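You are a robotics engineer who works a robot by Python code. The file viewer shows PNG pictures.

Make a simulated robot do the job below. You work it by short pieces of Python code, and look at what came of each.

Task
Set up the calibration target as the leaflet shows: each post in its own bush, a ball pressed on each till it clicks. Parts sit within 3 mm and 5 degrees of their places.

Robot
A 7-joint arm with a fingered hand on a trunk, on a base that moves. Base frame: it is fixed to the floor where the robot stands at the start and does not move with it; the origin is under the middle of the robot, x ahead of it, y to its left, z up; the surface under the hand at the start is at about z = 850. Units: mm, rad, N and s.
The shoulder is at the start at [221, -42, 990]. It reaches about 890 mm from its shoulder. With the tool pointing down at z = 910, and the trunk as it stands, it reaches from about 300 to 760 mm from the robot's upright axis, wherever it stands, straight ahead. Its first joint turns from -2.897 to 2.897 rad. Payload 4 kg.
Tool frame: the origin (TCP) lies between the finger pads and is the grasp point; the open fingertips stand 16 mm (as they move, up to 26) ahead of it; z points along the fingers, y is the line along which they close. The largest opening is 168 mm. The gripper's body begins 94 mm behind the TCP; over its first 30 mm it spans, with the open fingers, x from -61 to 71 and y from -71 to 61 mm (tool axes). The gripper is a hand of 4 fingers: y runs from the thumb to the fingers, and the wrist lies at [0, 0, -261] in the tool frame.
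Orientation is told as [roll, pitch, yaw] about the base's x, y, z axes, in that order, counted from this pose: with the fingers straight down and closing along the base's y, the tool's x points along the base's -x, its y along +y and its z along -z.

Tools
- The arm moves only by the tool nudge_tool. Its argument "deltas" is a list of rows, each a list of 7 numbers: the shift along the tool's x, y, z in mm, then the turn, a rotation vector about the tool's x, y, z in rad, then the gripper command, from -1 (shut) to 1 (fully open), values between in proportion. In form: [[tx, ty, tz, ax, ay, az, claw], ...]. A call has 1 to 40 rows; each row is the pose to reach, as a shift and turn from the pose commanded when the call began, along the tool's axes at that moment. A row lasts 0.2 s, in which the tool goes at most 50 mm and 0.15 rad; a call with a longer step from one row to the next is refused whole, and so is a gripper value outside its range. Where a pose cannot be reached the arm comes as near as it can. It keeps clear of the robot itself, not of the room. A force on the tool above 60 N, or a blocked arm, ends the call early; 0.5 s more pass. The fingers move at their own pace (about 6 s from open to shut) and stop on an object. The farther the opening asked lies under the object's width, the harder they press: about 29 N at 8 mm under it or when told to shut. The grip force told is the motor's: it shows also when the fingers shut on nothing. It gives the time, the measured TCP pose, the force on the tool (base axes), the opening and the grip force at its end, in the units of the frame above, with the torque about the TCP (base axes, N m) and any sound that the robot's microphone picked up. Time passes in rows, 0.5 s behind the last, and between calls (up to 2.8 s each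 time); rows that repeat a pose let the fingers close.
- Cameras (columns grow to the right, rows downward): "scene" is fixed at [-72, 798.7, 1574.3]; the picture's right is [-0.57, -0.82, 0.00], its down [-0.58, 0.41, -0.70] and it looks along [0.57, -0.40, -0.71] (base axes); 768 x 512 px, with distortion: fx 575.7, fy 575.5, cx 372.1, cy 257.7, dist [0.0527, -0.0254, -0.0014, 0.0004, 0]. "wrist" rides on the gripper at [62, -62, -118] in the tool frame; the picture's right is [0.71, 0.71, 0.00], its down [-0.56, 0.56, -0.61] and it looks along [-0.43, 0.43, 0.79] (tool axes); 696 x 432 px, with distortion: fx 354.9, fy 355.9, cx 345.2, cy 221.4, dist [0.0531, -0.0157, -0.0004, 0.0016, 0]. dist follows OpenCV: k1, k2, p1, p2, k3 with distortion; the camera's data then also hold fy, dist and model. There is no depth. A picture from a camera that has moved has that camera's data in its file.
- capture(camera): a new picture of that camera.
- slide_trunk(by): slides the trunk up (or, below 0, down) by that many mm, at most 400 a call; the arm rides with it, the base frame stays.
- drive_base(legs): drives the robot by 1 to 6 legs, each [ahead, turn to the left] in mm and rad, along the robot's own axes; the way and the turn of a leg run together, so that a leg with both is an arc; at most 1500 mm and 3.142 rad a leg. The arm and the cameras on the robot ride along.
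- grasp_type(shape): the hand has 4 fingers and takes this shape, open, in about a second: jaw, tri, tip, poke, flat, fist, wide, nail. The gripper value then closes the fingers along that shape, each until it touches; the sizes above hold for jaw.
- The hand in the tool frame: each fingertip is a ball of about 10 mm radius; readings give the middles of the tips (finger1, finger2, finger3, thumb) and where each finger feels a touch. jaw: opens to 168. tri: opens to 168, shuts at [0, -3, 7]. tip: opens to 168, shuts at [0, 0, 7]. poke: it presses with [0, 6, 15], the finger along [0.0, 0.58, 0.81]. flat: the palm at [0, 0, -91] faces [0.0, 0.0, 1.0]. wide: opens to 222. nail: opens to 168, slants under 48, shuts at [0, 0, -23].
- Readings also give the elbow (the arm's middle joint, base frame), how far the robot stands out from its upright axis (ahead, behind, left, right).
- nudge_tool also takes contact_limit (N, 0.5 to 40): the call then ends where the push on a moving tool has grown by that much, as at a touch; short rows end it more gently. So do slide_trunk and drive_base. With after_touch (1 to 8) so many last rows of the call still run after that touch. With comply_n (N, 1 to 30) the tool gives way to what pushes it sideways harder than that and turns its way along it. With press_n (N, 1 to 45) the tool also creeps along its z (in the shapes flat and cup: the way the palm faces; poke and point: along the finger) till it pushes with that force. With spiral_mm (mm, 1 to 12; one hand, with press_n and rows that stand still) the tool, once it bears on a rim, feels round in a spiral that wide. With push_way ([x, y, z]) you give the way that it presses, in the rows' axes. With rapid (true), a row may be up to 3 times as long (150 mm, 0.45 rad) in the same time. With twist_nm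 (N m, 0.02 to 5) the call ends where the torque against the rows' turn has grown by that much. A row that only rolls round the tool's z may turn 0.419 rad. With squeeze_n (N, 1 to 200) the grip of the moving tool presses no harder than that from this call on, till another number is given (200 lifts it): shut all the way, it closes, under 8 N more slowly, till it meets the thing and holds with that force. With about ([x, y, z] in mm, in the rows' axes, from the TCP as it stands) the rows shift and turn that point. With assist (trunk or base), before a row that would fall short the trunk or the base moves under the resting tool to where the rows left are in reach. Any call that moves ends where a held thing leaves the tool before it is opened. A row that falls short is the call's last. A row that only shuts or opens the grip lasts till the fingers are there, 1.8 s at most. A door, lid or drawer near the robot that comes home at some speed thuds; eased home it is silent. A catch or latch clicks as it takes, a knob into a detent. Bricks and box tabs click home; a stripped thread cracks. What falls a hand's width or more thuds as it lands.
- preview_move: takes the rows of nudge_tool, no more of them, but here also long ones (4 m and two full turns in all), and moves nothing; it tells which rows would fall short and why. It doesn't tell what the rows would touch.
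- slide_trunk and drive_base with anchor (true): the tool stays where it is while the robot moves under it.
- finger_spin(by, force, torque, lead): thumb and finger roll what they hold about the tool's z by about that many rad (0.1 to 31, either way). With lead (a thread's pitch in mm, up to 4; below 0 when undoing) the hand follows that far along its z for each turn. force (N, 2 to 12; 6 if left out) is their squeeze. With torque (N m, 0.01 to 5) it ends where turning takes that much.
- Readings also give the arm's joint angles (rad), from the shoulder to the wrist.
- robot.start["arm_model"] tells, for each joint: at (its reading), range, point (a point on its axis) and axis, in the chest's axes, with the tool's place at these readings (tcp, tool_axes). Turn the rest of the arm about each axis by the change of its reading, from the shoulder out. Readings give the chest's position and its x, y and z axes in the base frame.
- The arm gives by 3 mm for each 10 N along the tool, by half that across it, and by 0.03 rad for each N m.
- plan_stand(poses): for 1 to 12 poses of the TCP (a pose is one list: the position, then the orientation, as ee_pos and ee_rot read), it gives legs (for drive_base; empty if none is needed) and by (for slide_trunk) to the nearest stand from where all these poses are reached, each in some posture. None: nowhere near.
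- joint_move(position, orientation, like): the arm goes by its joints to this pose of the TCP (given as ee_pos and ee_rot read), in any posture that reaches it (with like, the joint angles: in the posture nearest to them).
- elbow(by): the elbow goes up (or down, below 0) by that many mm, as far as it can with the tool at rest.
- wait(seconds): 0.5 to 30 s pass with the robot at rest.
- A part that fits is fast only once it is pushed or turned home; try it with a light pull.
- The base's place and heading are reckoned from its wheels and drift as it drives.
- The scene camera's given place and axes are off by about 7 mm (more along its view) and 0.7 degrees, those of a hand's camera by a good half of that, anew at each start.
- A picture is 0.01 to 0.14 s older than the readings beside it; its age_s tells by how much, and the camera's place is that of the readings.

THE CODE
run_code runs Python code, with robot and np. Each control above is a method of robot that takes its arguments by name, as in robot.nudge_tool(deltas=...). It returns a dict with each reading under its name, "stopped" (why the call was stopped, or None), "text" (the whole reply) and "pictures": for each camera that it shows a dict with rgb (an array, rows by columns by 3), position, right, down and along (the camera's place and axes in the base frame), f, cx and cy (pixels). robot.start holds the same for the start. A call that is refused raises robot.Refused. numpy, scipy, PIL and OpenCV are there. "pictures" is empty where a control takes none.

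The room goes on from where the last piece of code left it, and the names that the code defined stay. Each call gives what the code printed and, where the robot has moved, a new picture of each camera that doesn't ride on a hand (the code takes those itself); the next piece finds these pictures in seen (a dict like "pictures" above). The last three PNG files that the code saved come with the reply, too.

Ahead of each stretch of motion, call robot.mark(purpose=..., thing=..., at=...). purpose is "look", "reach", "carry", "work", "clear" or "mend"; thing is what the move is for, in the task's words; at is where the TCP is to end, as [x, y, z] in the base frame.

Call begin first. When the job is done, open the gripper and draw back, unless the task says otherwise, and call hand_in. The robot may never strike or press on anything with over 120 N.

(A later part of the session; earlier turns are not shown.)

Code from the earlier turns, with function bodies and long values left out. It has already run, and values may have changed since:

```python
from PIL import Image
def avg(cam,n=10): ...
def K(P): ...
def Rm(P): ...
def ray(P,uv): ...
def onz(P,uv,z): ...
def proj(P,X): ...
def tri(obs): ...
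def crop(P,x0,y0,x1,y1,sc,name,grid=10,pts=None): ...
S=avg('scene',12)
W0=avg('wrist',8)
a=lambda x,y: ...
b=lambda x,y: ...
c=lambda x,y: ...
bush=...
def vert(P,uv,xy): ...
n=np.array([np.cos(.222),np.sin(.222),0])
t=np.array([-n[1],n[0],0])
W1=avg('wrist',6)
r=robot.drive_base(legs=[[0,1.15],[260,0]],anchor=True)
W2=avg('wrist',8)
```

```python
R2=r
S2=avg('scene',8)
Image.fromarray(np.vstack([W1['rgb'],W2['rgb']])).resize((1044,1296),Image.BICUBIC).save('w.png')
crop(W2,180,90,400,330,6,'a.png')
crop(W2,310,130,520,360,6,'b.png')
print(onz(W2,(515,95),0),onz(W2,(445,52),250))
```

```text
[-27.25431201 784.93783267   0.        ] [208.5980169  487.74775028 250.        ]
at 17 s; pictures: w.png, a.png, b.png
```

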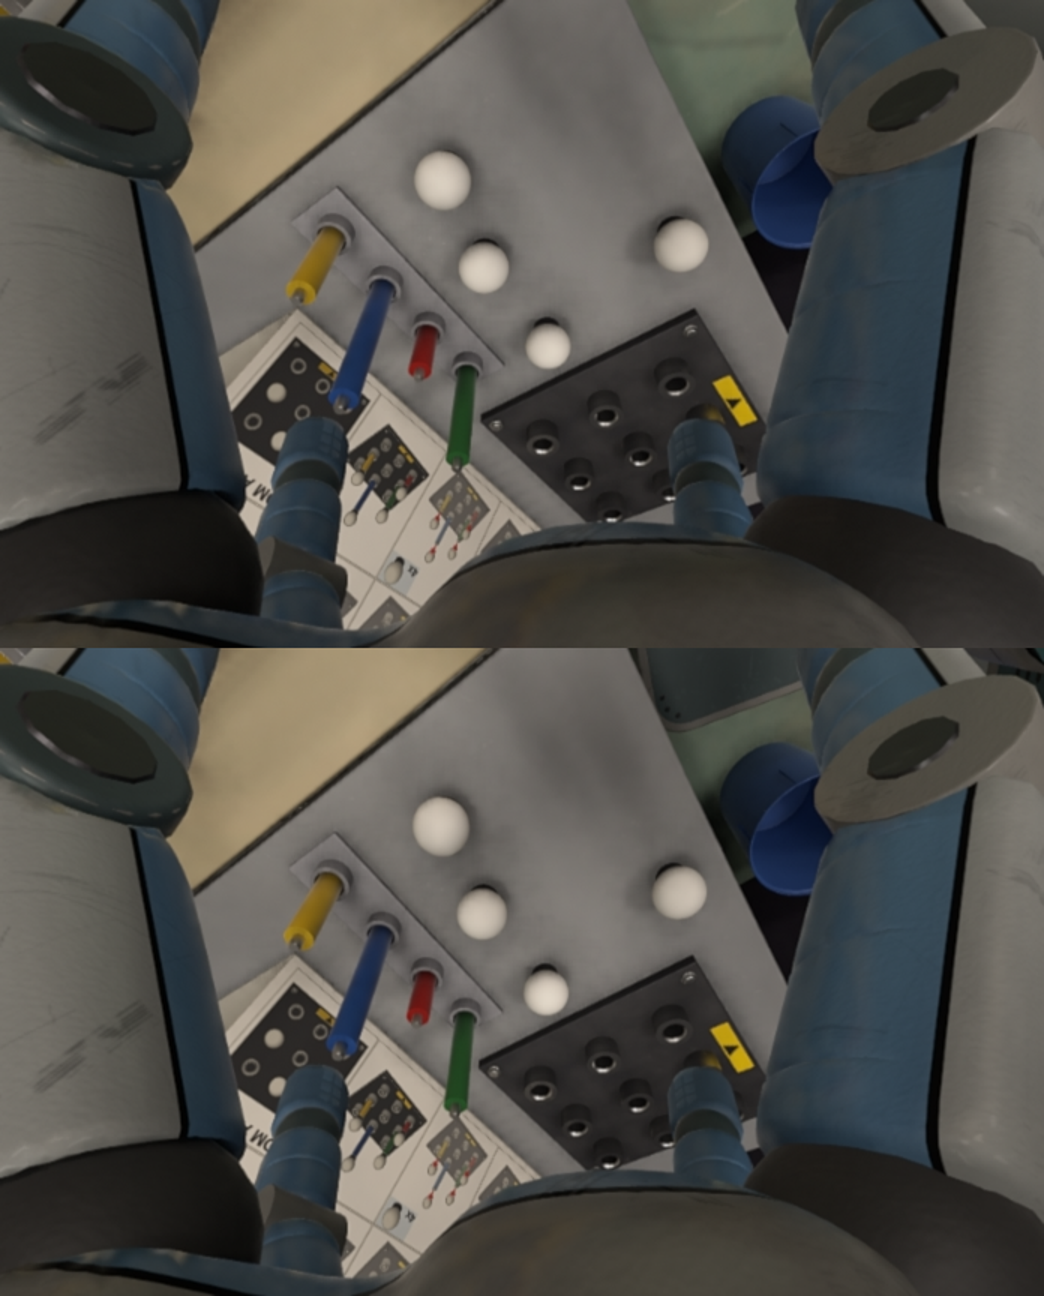

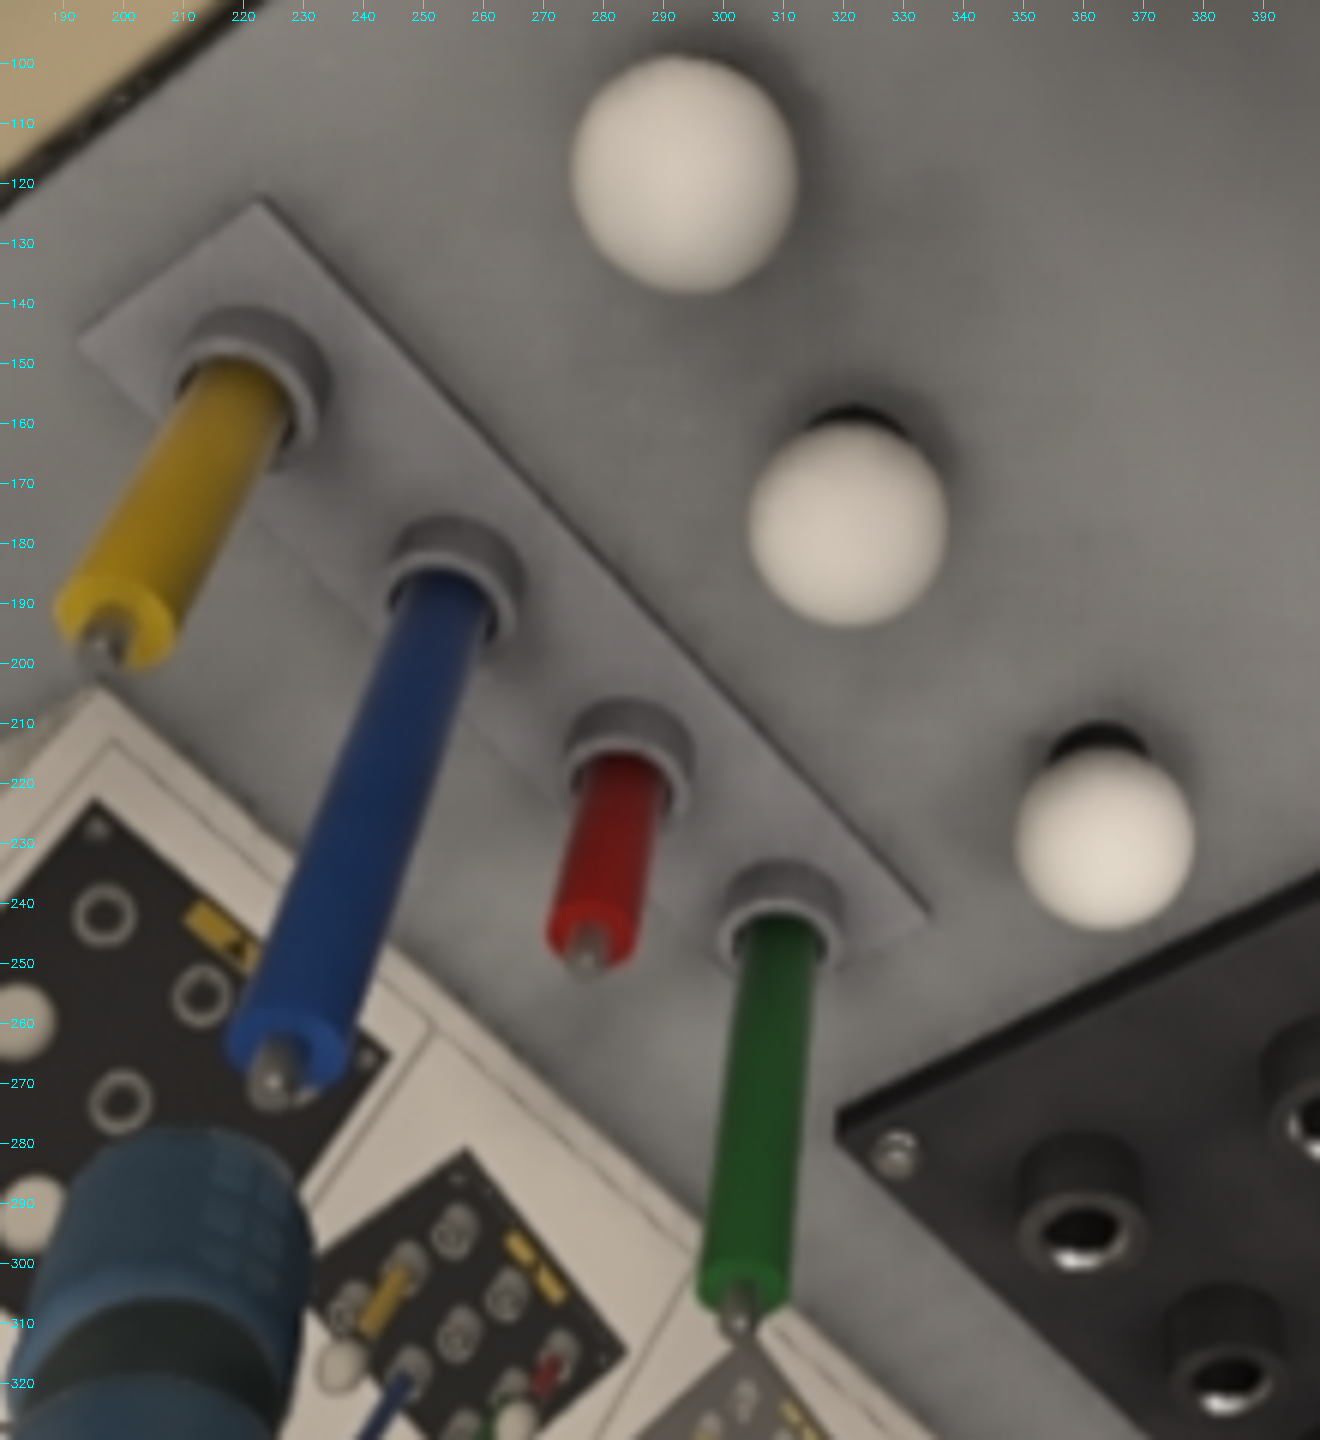

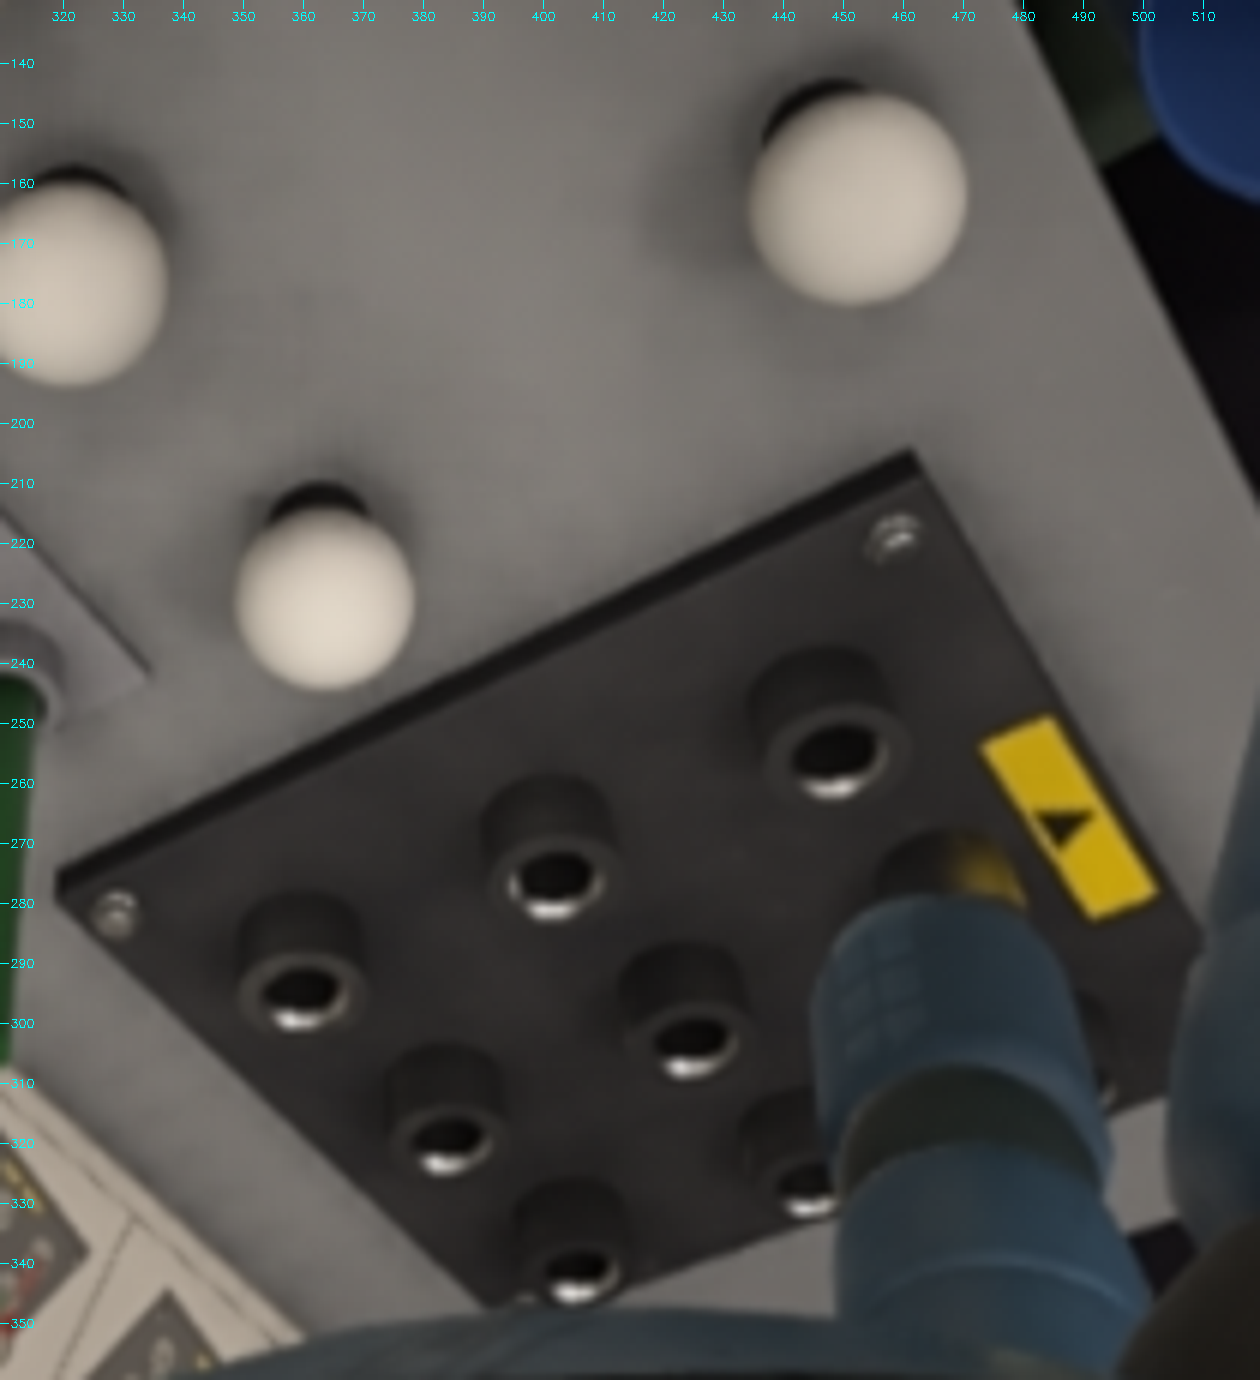

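```python
from scipy.spatial.transform import Rotation as Rot
from scipy.optimize import least_squares
R0=np.diag([-1.,1,-1])
def Rof(e): return Rot.from_euler('xyz',e).as_matrix()@R0
cur=R2
def claw(wd): return float(np.clip(wd/84.-1,-1,1))
def show(r,keys=('clock','stopped','ee_pos','ee_rot','force','wrist_torque','width','finger_force','fingertips','joint angles')):
    skip=('elbow','trunk','robot x','stands','chest','shape')
    print(' | '.join(l for l in r['text'].split('\n') if not l.startswith(skip)))
def nudge(rows,**k):
    global cur
    cur=robot.nudge_tool(deltas=[[float(x) for x in r_] for r_ in rows],**k); show(cur); return cur
def path(wps,rot,g,step=35,n=None,g0=None,rad=25,nmin=2):
    p0=np.array(cur['ee_pos']);Rc=Rof(cur['ee_rot'])
    rv=np.zeros(3) if rot is None else Rot.from_matrix(Rc.T@Rof(rot)).as_rotvec()
    P=[p0]+[np.array(w,float) for w in wps];Q=[P[0]]
    for i in range(1,len(P)-1):
        u=P[i-1]-P[i];v=P[i+1]-P[i];r_=min(rad,np.linalg.norm(u)/2,np.linalg.norm(v)/2)
        A=P[i]+u/np.linalg.norm(u)*r_;B=P[i]+v/np.linalg.norm(v)*r_
        for t in np.linspace(0,1,9): Q.append((1-t)**2*A+2*t*(1-t)*P[i]+t*t*B)
    Q.append(P[-1]);Q=np.array(Q);s=np.r_[0,np.cumsum(np.linalg.norm(np.diff(Q,axis=0),axis=1))]
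    if n is None: n=int(max(nmin,np.ceil(1.5*s[-1]/step),np.ceil(1.5*np.linalg.norm(rv)/0.13)))
    rows=[]
    for i in range(1,n+1):
        t=i/n;f=3*t*t-2*t**3
        p=np.array([np.interp(f*s[-1],s,Q[:,j]) for j in range(3)])
        rows.append(list(Rc.T@(p-p0))+list(rv*f)+[g])
    return [[float(x) for x in r_] for r_ in rows]
a2=lambda x,y:(180+x/6-.5,90+y/6-.5); b2=lambda x,y:(310+x/6-.5,130+y/6-.5)
for n,p,q in [('b1',a(895,553),a2(684,175)),('b2',a(662,671),a2(848,524)),('b3',a(404,881),a2(1105,838)),('b4',a(922,1113),b2(858,198)),('y',a(623,168),a2(115,622)),('b',a(481,105),a2(288,1052)),('r',a(335,460),a2(591,935)),('g',a(166,420),a2(743,1290)),('BR',bush['BR'],b2(302,994)),('BM',bush['BM'],b2(447,1141)),('FR',bush['FR'],b2(836,755))]:
    X,e=tri([(S,p),(W2,q)]);X1,e1=tri([(S,p),(W2,q)]);print(n,X.round(1),e)
YAW=1.03
print(robot.preview_move(deltas=path([[555,367,1050]],[0,0,YAW],0.))['text'])
p0=np.array(cur['ee_pos']);Rc=Rof(cur['ee_rot']);rv=Rot.from_matrix(Rc.T@Rof([0,0,YAW])).as_rotvec()
pts=[[555,367,1050],[555,367,980],[555,367,1090],[480,644,1090],[480,644,980],[393,696,1060],[393,696,960],[324,678,910],[324,678,1050],[328,406,1000],[328,406,880],[470,299,880]]
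print(robot.preview_move(deltas=[[float(x) for x in list(Rc.T@(np.array(p)-p0))+list(rv)+[0]] for p in pts])['text'])
```

```text
b1 [467.5 301.7 879.9] [array([1.4, 1. ]), array([-1.9,  2.4])]
b2 [467.9 374.1 879.8] [array([1.2, 1. ]), array([-1.5,  1.8])]
b3 [446.7 463.8 880.5] [array([1.2, 1. ]), array([-1.3,  1.5])]
b4 [325.2 408.3 881.1] [array([1.7, 0.8]), array([-1.9,  2.1])]
y [567.2 315.7 942.5] [array([0.9, 1.1]), array([-1.9,  1.9])]
b [553.1 368.8 994.2] [array([0.7, 1.1]), array([-1.7,  1.8])]
r [540.  420.7 918.9] [array([0.9, 1.1]), array([-1.4,  1.5])]
g [526.4 473.6 969.1] [array([0.7, 1. ]), array([-1.1,  1.3])]
BR [490.9 576.8 884.7] [array([0.8, 0.8]), array([-0.8,  1. ])]
BM [474.1 644.3 885.1] [array([0.7, 0.8]), array([-0.6,  0.8])]
FR [354.3 542.3 885.2] [array([1.3, 0.9]), array([-1.2,  1.3])]
every row is in reach
fingertips at the last pose, as now bent (base frame): [[508.0, 288.0, 1044.0], [476.0, 416.0, 1044.0], [603.0, 448.0, 1044.0], [635.0, 320.0, 1044.0]]
every row is in reach
fingertips at the last pose, as now bent (base frame): [[423.0, 220.0, 874.0], [391.0, 348.0, 874.0], [518.0, 380.0, 874.0], [550.0, 252.0, 874.0]]
at 17 s; pictures: scene
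```

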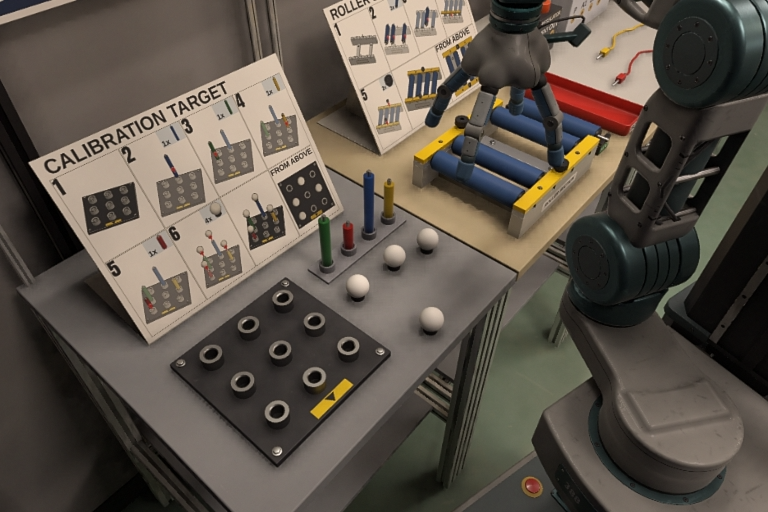

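```python
robot.mark(purpose="reach",thing="blue post",at=[553,369,982])
nudge(path([[553,369,1040]],[0,0,YAW],claw(56),n=16))
R3=cur;W3=avg('wrist',8);S3=avg('scene',8)
Image.fromarray(W3['rgb']).resize((1392,864),Image.BICUBIC).save('w.png')
print({k:v for k,v in W3.items() if k!='rgb'})
```

```text
clock: 20.6 | ee_pos: [552.6, 369.4, 1041.4] | ee_rot: [0.003, 0.004, 1.029] | force: [-0.1, -0.5, 0.4] | wrist_torque: [0.0, -0.04, 0.01] | width: 55.8 | finger_force: 0.1 | fingertips: [[38.5, 0.4, 7.4], [0.4, 38.4, 7.0], [-37.9, -0.3, 7.5], [-0.1, -36.6, 6.9]] | joint angles: [1.606, -0.188, 0.257, 1.484, 0.002, 1.405, -2.456] | joints allow a turn about the tool's z of: [6.283, -0.524]
{'position': array([ 575.6,  286.1, 1159.4]), 'right': array([-0.9703, -0.242 ,  0.0053]), 'down': array([-0.1878,  0.7666,  0.614 ]), 'along': array([-0.1527,  0.5948, -0.7892]), 'f': 354.9, 'cx': 345.2, 'cy': 221.4, 'fy': 355.9, 'dist': array([ 0.0531, -0.0157, -0.0004,  0.0016,  0.    ]), 'model': 'radial', 'age_s': 0.025}
at 21 s; pictures: scene, w.png
```

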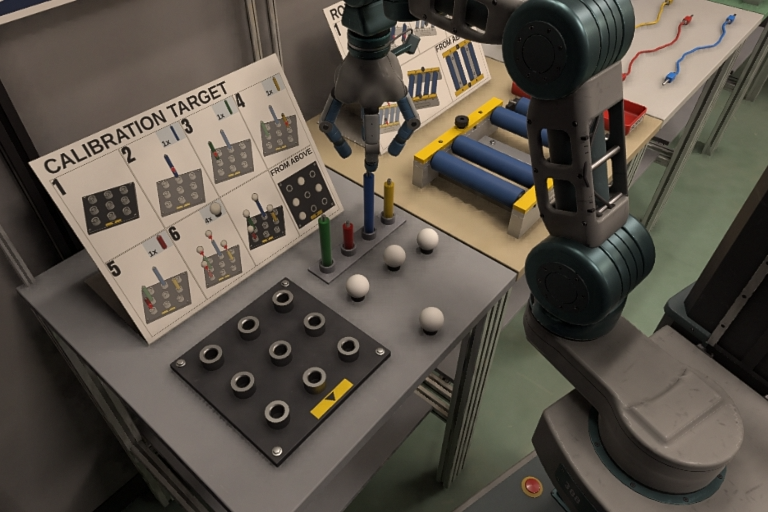

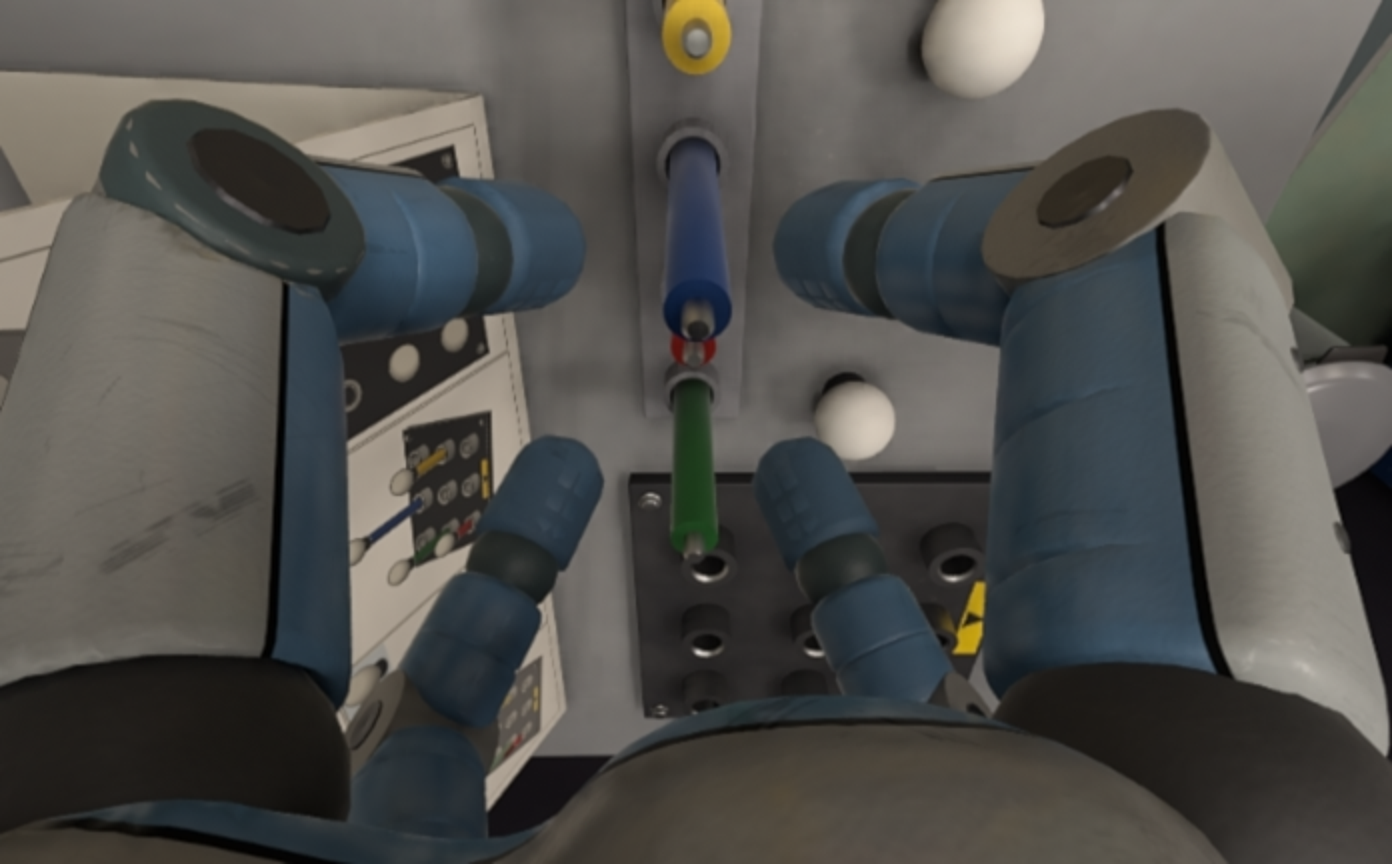

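```python
crop(W3,220,0,460,300,5,'a.png')
crop(S3,310,80,430,200,10,'b.png')
crop(W3,300,200,510,370,6,'c.png')
```

```text
at 21 s; pictures: a.png, b.png, c.png
```

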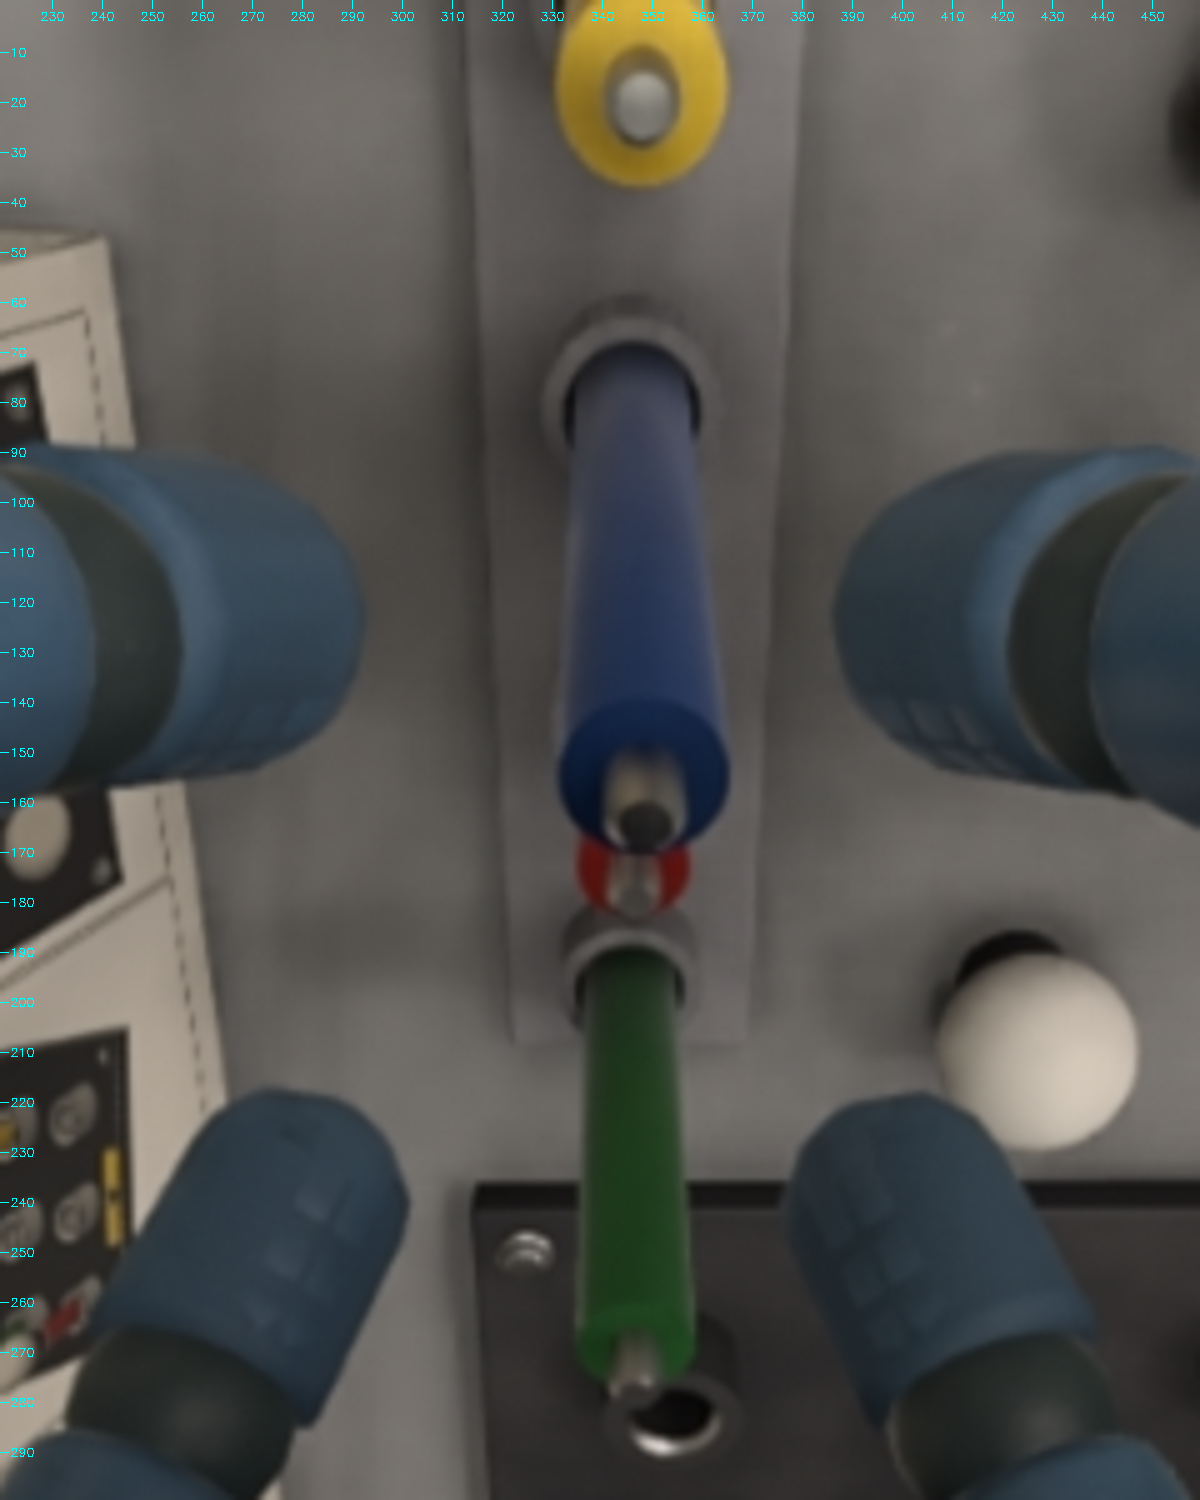

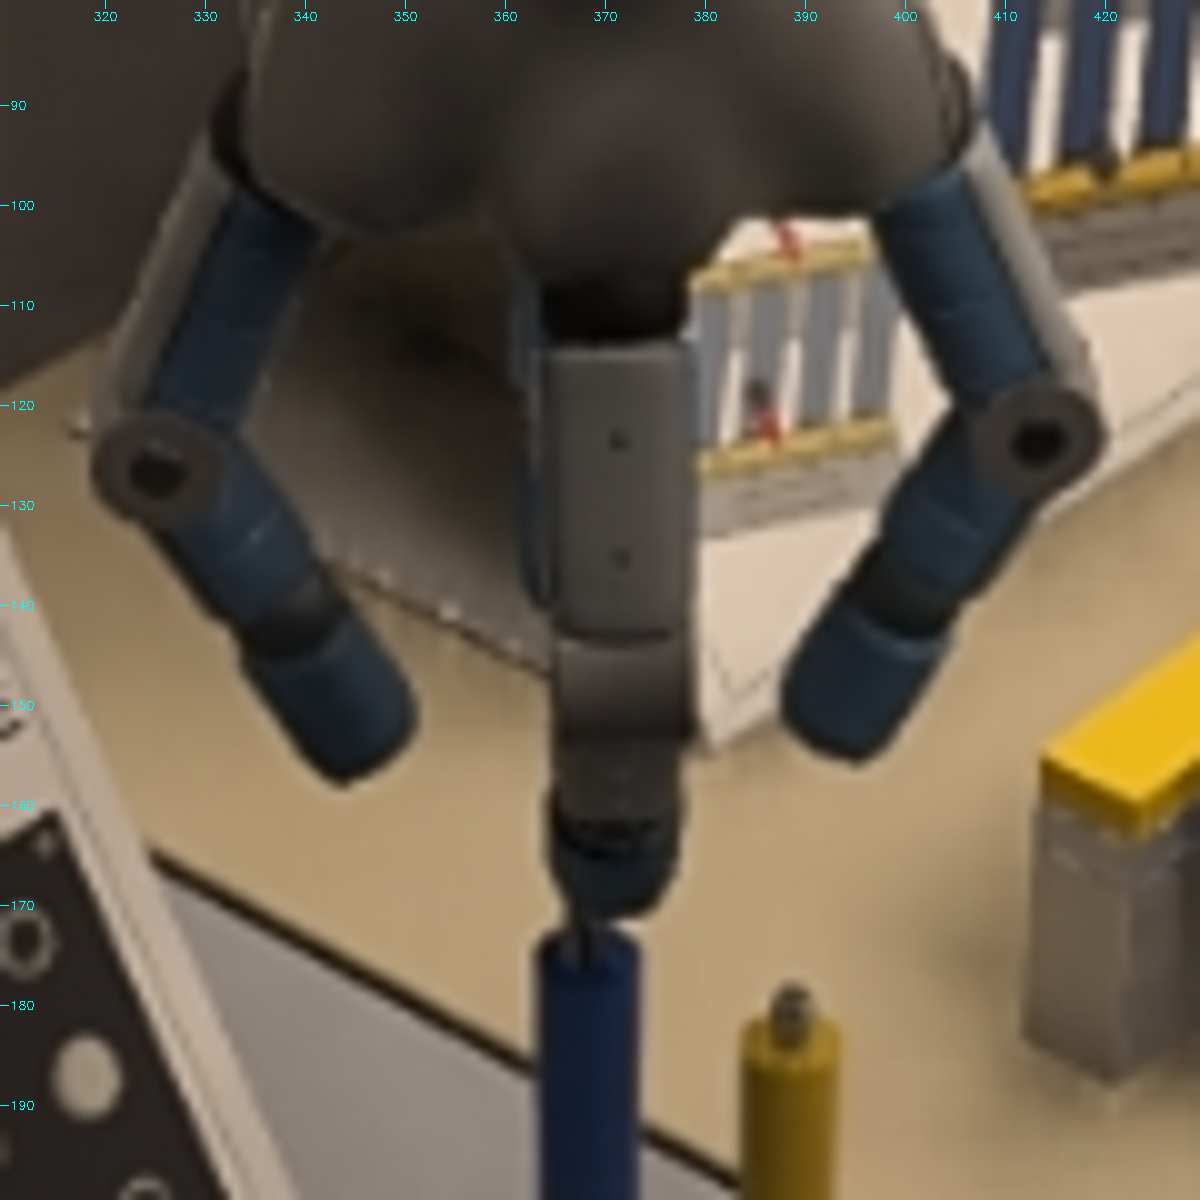

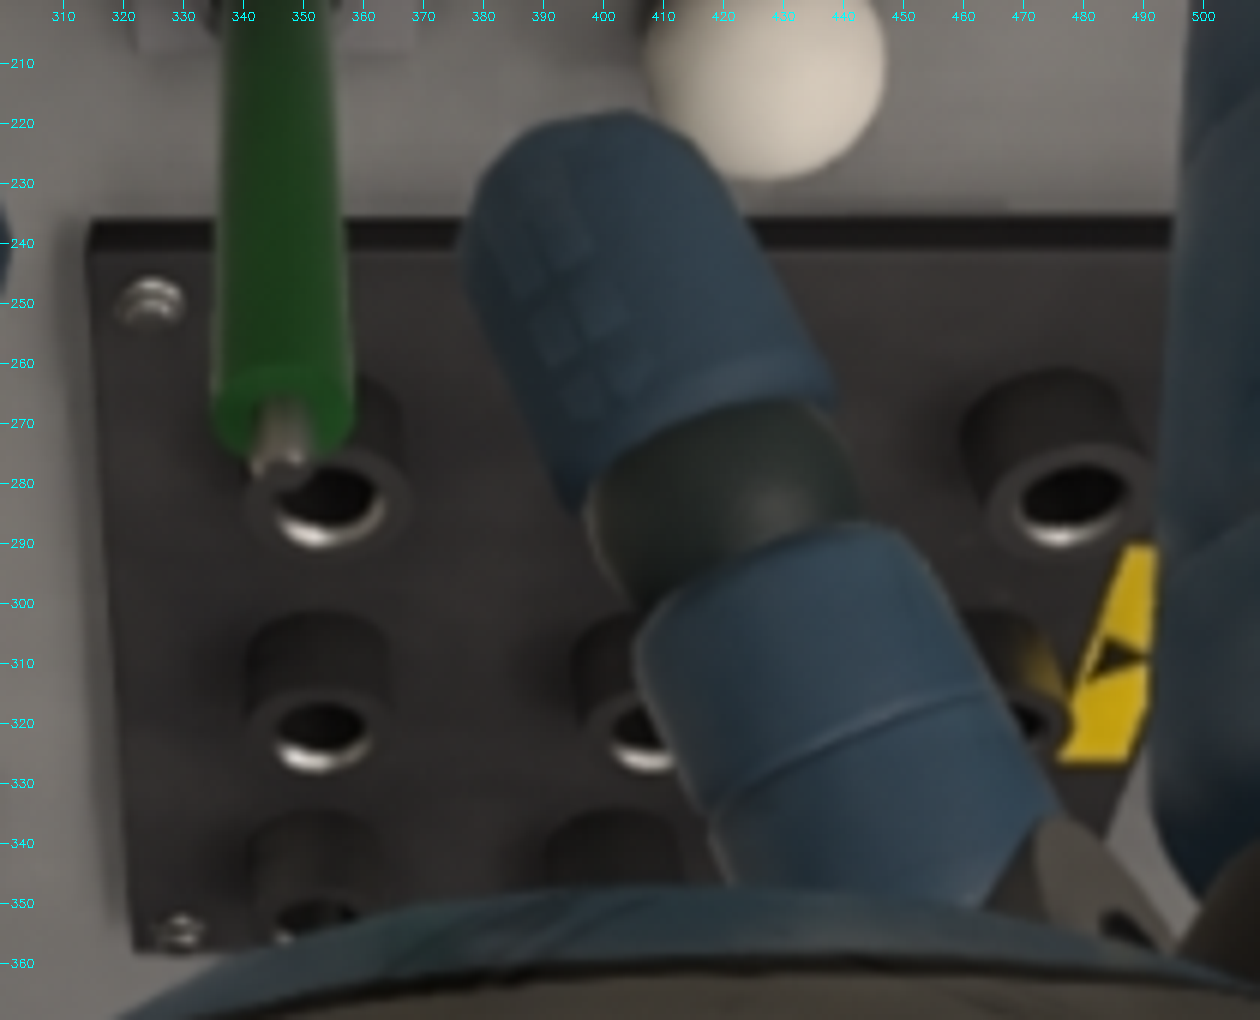

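```python
from scipy.ndimage import map_coordinates, gaussian_filter, gaussian_filter1d
def edges(P,pts,nrm,rng=3.0,sign=0):
    im=P['rgb'].astype(float); ts=np.arange(-rng-2,rng+2.01,.1); out=[];st=[]
    for p,n in zip(pts,nrm):
        xy=p[None]+ts[:,None]*n[None]
        v=np.stack([map_coordinates(im[:,:,c],[xy[:,1],xy[:,0]],order=1,mode='nearest') for c in range(3)],1)
        g=gaussian_filter1d(v,6,axis=0,order=1)*10
        m=np.linalg.norm(g,axis=1) if sign==0 else sign*g.sum(1)/1.73
        m[np.abs(ts)>rng]=0;i=m.argmax();out.append(xy[i]);st.append(m[i] if abs(ts[i])<rng-.15 and 1<xy[i][1]<im.shape[0]-2 else 0)
    return np.array(out),np.array(st)
def fit_sphere(P,uv,rpx,rng=3.,angs=None,thr=6):
    d=ray(P,uv);al=rpx/P['f']*(d@P['along'])**1.5
    th=np.radians(np.arange(0,360,5) if angs is None else angs)
    for it in range(3):
        e1=np.cross(P['down'],d);e1/=np.linalg.norm(e1);e2=np.cross(d,e1)
        D=np.cos(al)*d+np.sin(al)*(np.outer(np.cos(th),e1)+np.outer(np.sin(th),e2))
        pts=proj(P,P['position']+300*D);c0=proj(P,P['position']+300*d)[0];n=pts-c0;n/=np.linalg.norm(n,axis=1)[:,None]
        E,st=edges(P,pts,n,rng if it==0 else 2,-1);E=E[st>thr]
        Rr=np.array([ray(P,e) for e in E])
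        def f(x):
            dd=d+x[0]*e1+x[1]*e2;dd/=np.linalg.norm(dd);return (np.arccos(Rr@dd)-x[2])*P['f']
        s=least_squares(f,[0,0,al],loss='cauchy',f_scale=.3,x_scale=.01)
        d=d+s.x[0]*e1+s.x[1]*e2;d/=np.linalg.norm(d);al=s.x[2]
    return proj(P,P['position']+300*d)[0],al,len(E),np.median(np.abs(s.fun))
def fit_circ(P,uv,z,r,angs=None,rng=2.,sign=0,thr=2,fixr=False):
    C=onz(P,uv,z);th=np.radians(np.arange(0,360,5))
    for it in range(2):
        pts=proj(P,C+r*np.c_[np.cos(th),np.sin(th),0*th]);c0=proj(P,C)[0]
        t=np.roll(pts,-1,0)-np.roll(pts,1,0);n=np.c_[t[:,1],-t[:,0]];n/=np.linalg.norm(n,axis=1)[:,None];n*=np.sign(((pts-c0)*n).sum(1))[:,None]
        E,st=edges(P,pts,n,rng,sign);ok=st>thr
        if angs is not None:
            an=np.degrees(np.arctan2(*(pts-c0).T[::-1]));ok&=np.any([((an-lo)%360)<=(hi-lo) for lo,hi in angs],0)
        X=np.array([onz(P,e,z)[:2] for e in E[ok]])
        s=least_squares(lambda x:np.linalg.norm(X-x[:2],axis=1)-(r if fixr else x[2]),[C[0],C[1],r],loss='cauchy',f_scale=.3)
        C=np.array([s.x[0],s.x[1],z]);r=s.x[2]
    return proj(P,C)[0],r,ok.sum(),np.median(np.abs(s.fun))
a3=lambda x,y:(220+x/5-.5,y/5-.5);c3=lambda x,y:(300+x/6-.5,200+y/6-.5);ap=lambda x,y:(165+x/6-.5,270+y/6-.5)
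V={'S':S,'W0':W0,'W2':W2,'W3':W3}
OBS=[];RAD=[]
for v,k,uv,rp in [('S','b1',a(895,553),11),('S','b2',a(662,671),11),('S','b3',a(404,881),11.7),('S','b4',a(922,1113),12.3),('W0','b1',b(601,227),17),('W2','b1',a2(684,175),19.3),('W2','b2',a2(848,524),17),('W2','b3',a2(1105,838),15),('W2','b4',b2(858,198),18),('W3','b3',a3(1038,1051),20),('W3','b1',(491,16),31)]:
    u,al,n,e=fit_sphere(V[v],uv,rp);print(v,k,np.round(u-uv,1),round(al*np.linalg.norm(onz(V[v],u,878)-V[v]['position']),2),n,round(e,2));OBS.append((v,k,u,.3 if uv[1]>30 else .6));RAD.append((v,k,al))
for v,k,uv in [('S',k,bush[k]) for k in bush]:
    u,r_,n,e=fit_circ(V[v],uv,884,17,sign=-1);print(v,k,np.round(u-uv,1),round(r_,2),n,round(e,2));OBS.append((v,k,u,.15))
for v,k,uv in [('W2','BR',b2(302,994)),('W2','BM',b2(447,1141)),('W2','FR',b2(836,755)),('W2','MR',b2(555,881)),('W2','MM',b2(693,1042)),('W3','BM',c3(322,735)),('W3','FR',c3(1072,500)),('W3','BR',c3(328,505))]:
    u,r_,n,e=fit_circ(V[v],uv,884,11.3,rng=1.2);print(v,k,np.round(u-uv,1),round(r_,2),n,round(e,2));OBS.append((v,k,np.array(uv),.6))
ZT={'y':942,'b':993,'r':918,'g':968}
for v,k,uv in [('S','y',a(623,168)),('S','b',a(481,108)),('S','r',a(335,460)),('S','g',a(166,422)),('W0','y',b(291,750)),('W2','y',a2(115,622)),('W2','b',a2(288,1052)),('W2','r',a2(591,935)),('W2','g',a2(743,1290)),('W3','y',a3(642,88)),('W3','b',a3(644,776)),('W3','r',a3(634,868)),('W3','g',a3(636,1343))]:
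    u,r_,n,e=fit_circ(V[v],uv,ZT[k],9,rng=1.5);print(v,k,np.round(u-uv,1),round(r_,2),n,round(e,2));OBS.append((v,k,(u+uv)/2,.35))
for v,k,uv in [('S','rc',a(745,424)),('W0','rc',b(205,345)),('W2','rc',a2(260,203)),('S','rc2',a(201,862)),('W2','rc2',a2(930,918)),('W3','rc2',a3(746,1043)),('S','L1',ap(1083,649)),('S','L2',ap(1131,688)),('S','L3',ap(921,895)),('S','L4',ap(869,851)),('W2','L1',b2(979,745)),('W2','L2',b2(1052,715)),('W2','L3',b2(1159,892)),('W2','L4',b2(1093,920)),('W3','L1',c3(1129,545)),('W3','L4',c3(1056,762)),('W3','L3',c3(1126,762)),('S','pc',ap(723,43)),('W2','pc',b2(55,897)),('W3','pc',c3(86,252))]:
    OBS.append((v,k,np.array(uv),.5))
```

```text
S b1 [-0.2  0.1] 18.67 59 0.15
S b2 [-0.2  0.1] 18.81 61 0.11
S b3 [0.1 0.2] 18.6 62 0.14
S b4 [-0.   0.1] 18.54 61 0.11
W0 b1 [-0.4  0.2] 18.62 72 0.11
W2 b1 [0.3 0.3] 18.71 72 0.1
W2 b2 [0.1 0.3] 18.63 72 0.12
W2 b3 [-0.   0.2] 18.7 72 0.11
W2 b4 [-0.3  0.3] 18.76 72 0.08
W3 b3 [-0.3  0.3] 18.87 69 0.11
W3 b1 [-0.7  1.3] 18.97 47 0.18
S BR [ 0.4 -0.2] 16.12 65 0.11
S BM [0.2 0.2] 16.08 66 0.13
S BL [ 0.4 -0.2] 16.08 66 0.13
S MR [0.2 0.1] 16.17 72 0.14
S MM [ 0.2 -0.1] 16.14 72 0.15
S ML [0.4 0.1] 16.05 72 0.15
S FR [ 0.2 -0. ] 16.08 72 0.13
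S FM [0.2 0.2] 16.12 72 0.07
S FL [0.3 0. ] 16.16 72 0.12
W2 BR [0.4 0.9] 11.01 59 0.23
W2 BM [0.6 0.9] 11.13 62 0.22
W2 FR [0.  1.9] 9.63 37 0.14
W2 MR [0.2 0.8] 11.12 62 0.13
W2 MM [0.2 0.9] 11.0 56 0.1
W3 BM [0.  0.4] 10.99 63 0.14
W3 FR [0.2 1.1] 10.73 56 0.1
W3 BR [0.  0.4] 10.82 54 0.09
S y [0.1 0.1] 8.99 63 0.18
S b [0.1 0.2] 8.91 55 0.15
S r [0.1 0.3] 8.77 63 0.17
S g [-0.  -0.1] 8.84 60 0.19
W0 y [-0.2 -0.3] 8.96 69 0.17
W2 y [ 0.  -0.1] 9.01 62 0.1
W2 b [-0.3 -0.4] 9.28 63 0.11
W2 r [ 0.1 -0.1] 8.91 59 0.2
W2 g [-0.1  0. ] 8.92 62 0.17
W3 y [-0.1  0.2] 9.12 55 0.03
W3 b [0.  0.6] 8.93 69 0.06
W3 r [-0.1 -0.2] 8.84 52 0.13
W3 g [0.1 0.6] 9.06 59 0.15
at 21 s; pictures: none, as the robot has not moved
```

```python
def corr(P,dx):
    Q=dict(P);R=Rm(P);U,_,Vt=np.linalg.svd(R);R=U@Vt
    Q['position']=np.array(P['position'])+R.T@dx[:3];R=Rot.from_rotvec(dx[3:6]).as_matrix().T@R
    Q['right'],Q['down'],Q['along']=R;return Q
def wcorr(P,dx,piv):
    Q=dict(P);M=Rot.from_rotvec(dx[3:6]).as_matrix();Q['position']=piv+M@(P['position']-piv)+dx[:3]
    Q['right'],Q['down'],Q['along']=Rm(P)@M.T;return Q
Rt=Rof(R3['ee_rot'])
print(Rt.T@(W3['position']-R3['ee_pos']),Rm(W3)@Rt)
WT=dict(W3);WT['position']=np.array([62.,-62,-118]);s_=.614;c_=np.sqrt(1-s_**2);h=.5**.5
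WT['right'],WT['down'],WT['along']=np.array([[h,h,0],[-h*c_,h*c_,-s_],[-h*s_,h*s_,c_]])
print(Rof(R2['ee_rot']).T@(W2['position']-R2['ee_pos']))
SYM=[(a3(365,615),a3(833,612),9),(a3(409,1203),a3(783,1205),9),(a2(205,1128),b2(935,896),14)]
AX=[(R3,(369.3,149.8),5,3)]
def BA(verbose=True):
    global dS,dW,PT,DV
    names=sorted({o[1] for o in OBS});wv=[v for v in V if v[0]=='W']
    X0=[]
    for k in names:
        ob=[(V[o[0]],o[2]) for o in OBS if o[1]==k]
        X0.append(tri(ob)[0] if len(ob)>1 else onz(*ob[0],884))
    x0=np.r_[np.zeros(12+6*len(wv)),[408,627,884,.25,70,878,19.5],np.ravel(X0)];o1=12+6*len(wv)
    def f(x,full=False):
        res=[x[:3]/7,x[3:6]/.012,x[6:9]/3,x[9:12]/.006];C={'S':corr(S,x[:6])}
        for i,v in enumerate(wv):
            d=x[12+6*i:18+6*i];C[v]=wcorr(corr(V[v],x[6:12]),d,V[v]['position'])
            res.append(d/(np.array([4,4,.5,.002,.002,.01]) if v=='W0' else np.array([.4,.4,.4,.0015,.0015,.0015])))
        g=x[o1:o1+7];X=dict(zip(names,x[o1+7:].reshape(-1,3)));E=[]
        for v in C:
            ob=[o for o in OBS if o[0]==v]
            if not ob: continue
            e=proj(C[v],[X[o[1]] for o in ob])-np.array([o[2] for o in ob]);res.append((e/np.array([o[3] for o in ob])[:,None]).ravel());E+=[(v,o[1],np.round(q,1).tolist()) for o,q in zip(ob,e) if np.abs(q).max()>2*o[3]]
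        u=np.array([np.cos(g[3]),np.sin(g[3]),0]);w=np.array([-u[1],u[0],0])
        for k in bush: res.append((X[k]-g[:3]-g[4]*(u*{'B':1,'M':0,'F':-1}[k[0]]+w*{'L':1,'M':0,'R':-1}[k[1]]))/.1)
        res.append([(X[k][2]-g[5])/.1 for k in('b1','b2','b3','b4')])
        res.append([(X[k][2]-X['L1'][2])/.1 for k in('L2','L3','L4')]+[(X['rc'][2]-X['rc2'][2])/.1])
        res.append([(np.arcsin(g[6]/np.linalg.norm(X[k]-C[v]['position']))-al)*355/.25 for v,k,al in RAD if v!='S'])
        T=corr(WT,x[6:12])
        for p,q,z in SYM:
            m=onz(T,(np.array(p)+q)/2,z);res.append([(m[0]+m[1])*h/.3])
        for r_,uv,z,sz in AX:
            e=proj(C['S'],np.array(r_['ee_pos'])+Rof(r_['ee_rot'])@[0,0,z])[0]-uv;res.append(e/[.4,sz*.45])
        return (X,g,E) if full else np.concatenate(res)
    s=least_squares(f,x0,loss='soft_l1',f_scale=2,x_scale='jac',max_nfev=60)
    PT,g,E=f(s.x,True);dS=s.x[:6];dW=s.x[6:12];DV={v:s.x[12+6*i:18+6*i] for i,v in enumerate(wv)}
    sd=np.sqrt(np.diag(np.linalg.inv(s.jac.T@s.jac)))
    np.set_printoptions(suppress=True,precision=4)
    print('cost',s.cost,'dS',dS,'\ndW',dW,sd[6:12],'\ng',g);print(E)
    for v in DV: print(v,DV[v])
    for i,k in enumerate(names):
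        if k[0] not in 'Lp' and k[:2]!='rc': print(k,PT[k].round(1),sd[o1+7+3*i:o1+10+3*i].round(1))
BA()
```

```text
[  59.98106297  -62.3082629  -117.94847375] [[ 7.07717516e-01  7.06547928e-01 -3.49518204e-04]
 [-5.57506012e-01  5.58067320e-01 -6.14563514e-01]
 [-4.34024606e-01  4.35190519e-01  7.88779325e-01]]
[  60.75209539  -61.16121595 -121.1057743 ]
cost 13.29376682928907 dS [ -0.5689   3.9817 -11.3498  -0.0057   0.0007  -0.0027] 
dW [ 1.4795  3.2639  4.4756  0.0021  0.0076 -0.0023] [0.4969 1.8241 1.9497 0.0024 0.0028 0.0029] 
g [399.6051 633.9639 880.5993   0.2483  70.5379 875.8189  18.8048]
[]
W0 [ 0.6028  4.1305  0.0367  0.0004 -0.0003  0.0072]
W2 [-0.0058 -0.0332 -0.2308 -0.0009  0.      0.0008]
W3 [ 0.1124  0.1143  0.1864  0.0003  0.0003 -0.0012]
BL [450.6 719.7 880.6] [1.3 1.7 2.7]
BM [468.  651.3 880.6] [1.1 1.4 2.7]
BR [485.3 582.9 880.6] [1.  1.1 2.7]
FL [313.9 685.  880.6] [1.3 1.7 2.7]
FM [331.2 616.6 880.6] [1.1 1.4 2.7]
FR [348.6 548.3 880.6] [1.  1.2 2.7]
ML [382.3 702.3 880.6] [1.2 1.7 2.7]
MM [399.6 634.  880.6] [1.1 1.4 2.7]
MR [416.9 565.6 880.6] [0.9 1.2 2.7]
b [548.5 373.7 990.9] [0.6 1.  2.3]
b1 [462.9 306.9 875.8] [0.7 1.2 2.6]
b2 [463.1 379.6 875.8] [0.7 1.  2.6]
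b3 [441.8 469.6 875.8] [0.8 1.  2.6]
b4 [319.9 413.7 875.8] [1.  1.1 2.6]
g [521.8 479.1 965.3] [0.7 0.9 2.4]
r [535.1 426.3 915.2] [0.8 0.9 2.5]
y [561.7 321.  940.2] [0.7 1.2 2.4]
at 21 s; pictures: none, as the robot has not moved
```

```python
def pose_cam(P):
    U,_,Vt=np.linalg.svd(Rm(P).T@Rm(WT));R=U@Vt
    return {'ee_pos':np.array(P['position'])-R@WT['position'],'ee_rot':Rot.from_matrix(R@R0).as_euler('xyz')}
def sync():
    global cur
    P=robot.capture(camera='wrist')['pictures']['wrist'];cur=dict(cur);cur.update(pose_cam(P));print('pose',cur['ee_pos'].round(1),cur['ee_rot'].round(4));return cur
for v in ('W0','W2','W3'): print(v,pose_cam(V[v]))
AX=[(pose_cam(W3),(369.3,149.8),5,3)];BA()
sync()
x,y,_=PT['b']
nudge(path([[x,y,1012],[x,y,973]],[0,0,YAW],claw(34),n=7))
R4=sync();W4=avg('wrist',8);S4=avg('scene',8)
crop(W4,200,0,560,370,3,'a.png',grid=20,pts=proj(corr(W4,dW),list(PT.values())))
crop(S4,310,110,430,250,9,'b.png')
```

```text
W0 {'ee_pos': array([ 470.9187,   78.7868, 1109.9028]), 'ee_rot': array([ 0.    , -0.    , -0.0002])}
W2 {'ee_pos': array([ 397.038 ,  268.137 , 1111.2602]), 'ee_rot': array([ 0.0054, -0.002 ,  0.4254])}
W3 {'ee_pos': array([ 553.7698,  371.0317, 1041.4083]), 'ee_rot': array([0.0038, 0.0037, 1.0298])}
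cost 16.042960353561288 dS [ -0.9917   3.9435 -10.7215  -0.0057  -0.0003  -0.0042] 
dW [ 1.2108  5.1223  5.5461  0.0018  0.0092 -0.0034] [0.5026 1.964  2.0292 0.0024 0.0029 0.003 ] 
g [399.249  635.1168 881.8126   0.2501  70.3671 877.0347  18.756 ]
[]
W0 [ 0.0319  5.0418  0.0258  0.0004 -0.0002  0.0081]
W2 [-0.0811  0.0211 -0.2701 -0.0009  0.0003  0.0011]
W3 [ 0.2695  0.1461  0.2361  0.0006 -0.     -0.0014]
BL [450.  720.7 881.8] [1.3 1.7 2.8]
BM [467.4 652.5 881.8] [1.2 1.4 2.8]
BR [484.8 584.4 881.8] [1.1 1.2 2.8]
FL [313.7 685.9 881.8] [1.3 1.7 2.8]
FM [331.1 617.7 881.8] [1.1 1.5 2.8]
FR [348.5 549.5 881.8] [1.  1.3 2.8]
ML [381.8 703.3 881.8] [1.2 1.7 2.8]
MM [399.2 635.1 881.8] [1.1 1.4 2.8]
MR [416.7 566.9 881.8] [1.  1.2 2.8]
b [548.3 375.6 991.8] [0.6 1.1 2.4]
b1 [463.1 308.9 877. ] [0.7 1.3 2.7]
b2 [463.1 381.4 877. ] [0.8 1.1 2.7]
b3 [441.6 471.2 877. ] [0.8 1.1 2.7]
b4 [320.2 415.2 877. ] [1.  1.2 2.7]
g [521.5 480.8 966.3] [0.8 1.  2.5]
r [534.8 428.1 916.3] [0.8 1.  2.6]
y [561.6 323.1 941.3] [0.7 1.3 2.6]
pose [ 553.8  371.  1041.4] [0.0038 0.0037 1.0298]
clock: 22.3 | ee_pos: [548.3, 373.1, 972.0] | ee_rot: [-0.006, -0.004, 1.034] | force: [0.4, 0.2, -0.3] | wrist_torque: [-0.02, 0.0, -0.02] | width: 32.9 | finger_force: 0.2 | fingertips: [[26.7, -0.2, 6.8], [0.2, 27.5, 6.5], [-27.1, -0.1, 7.1], [0.3, -27.1, 6.9]] | joint angles: [1.609, -0.204, 0.267, 1.712, 0.0, 1.155, -2.449] | joints allow a turn about the tool's z of: [5.76, -0.698]
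pose [547.  373.9 972.4] [-0.0041 -0.0019  1.036 ]
at 23 s; pictures: scene, a.png, b.png
```

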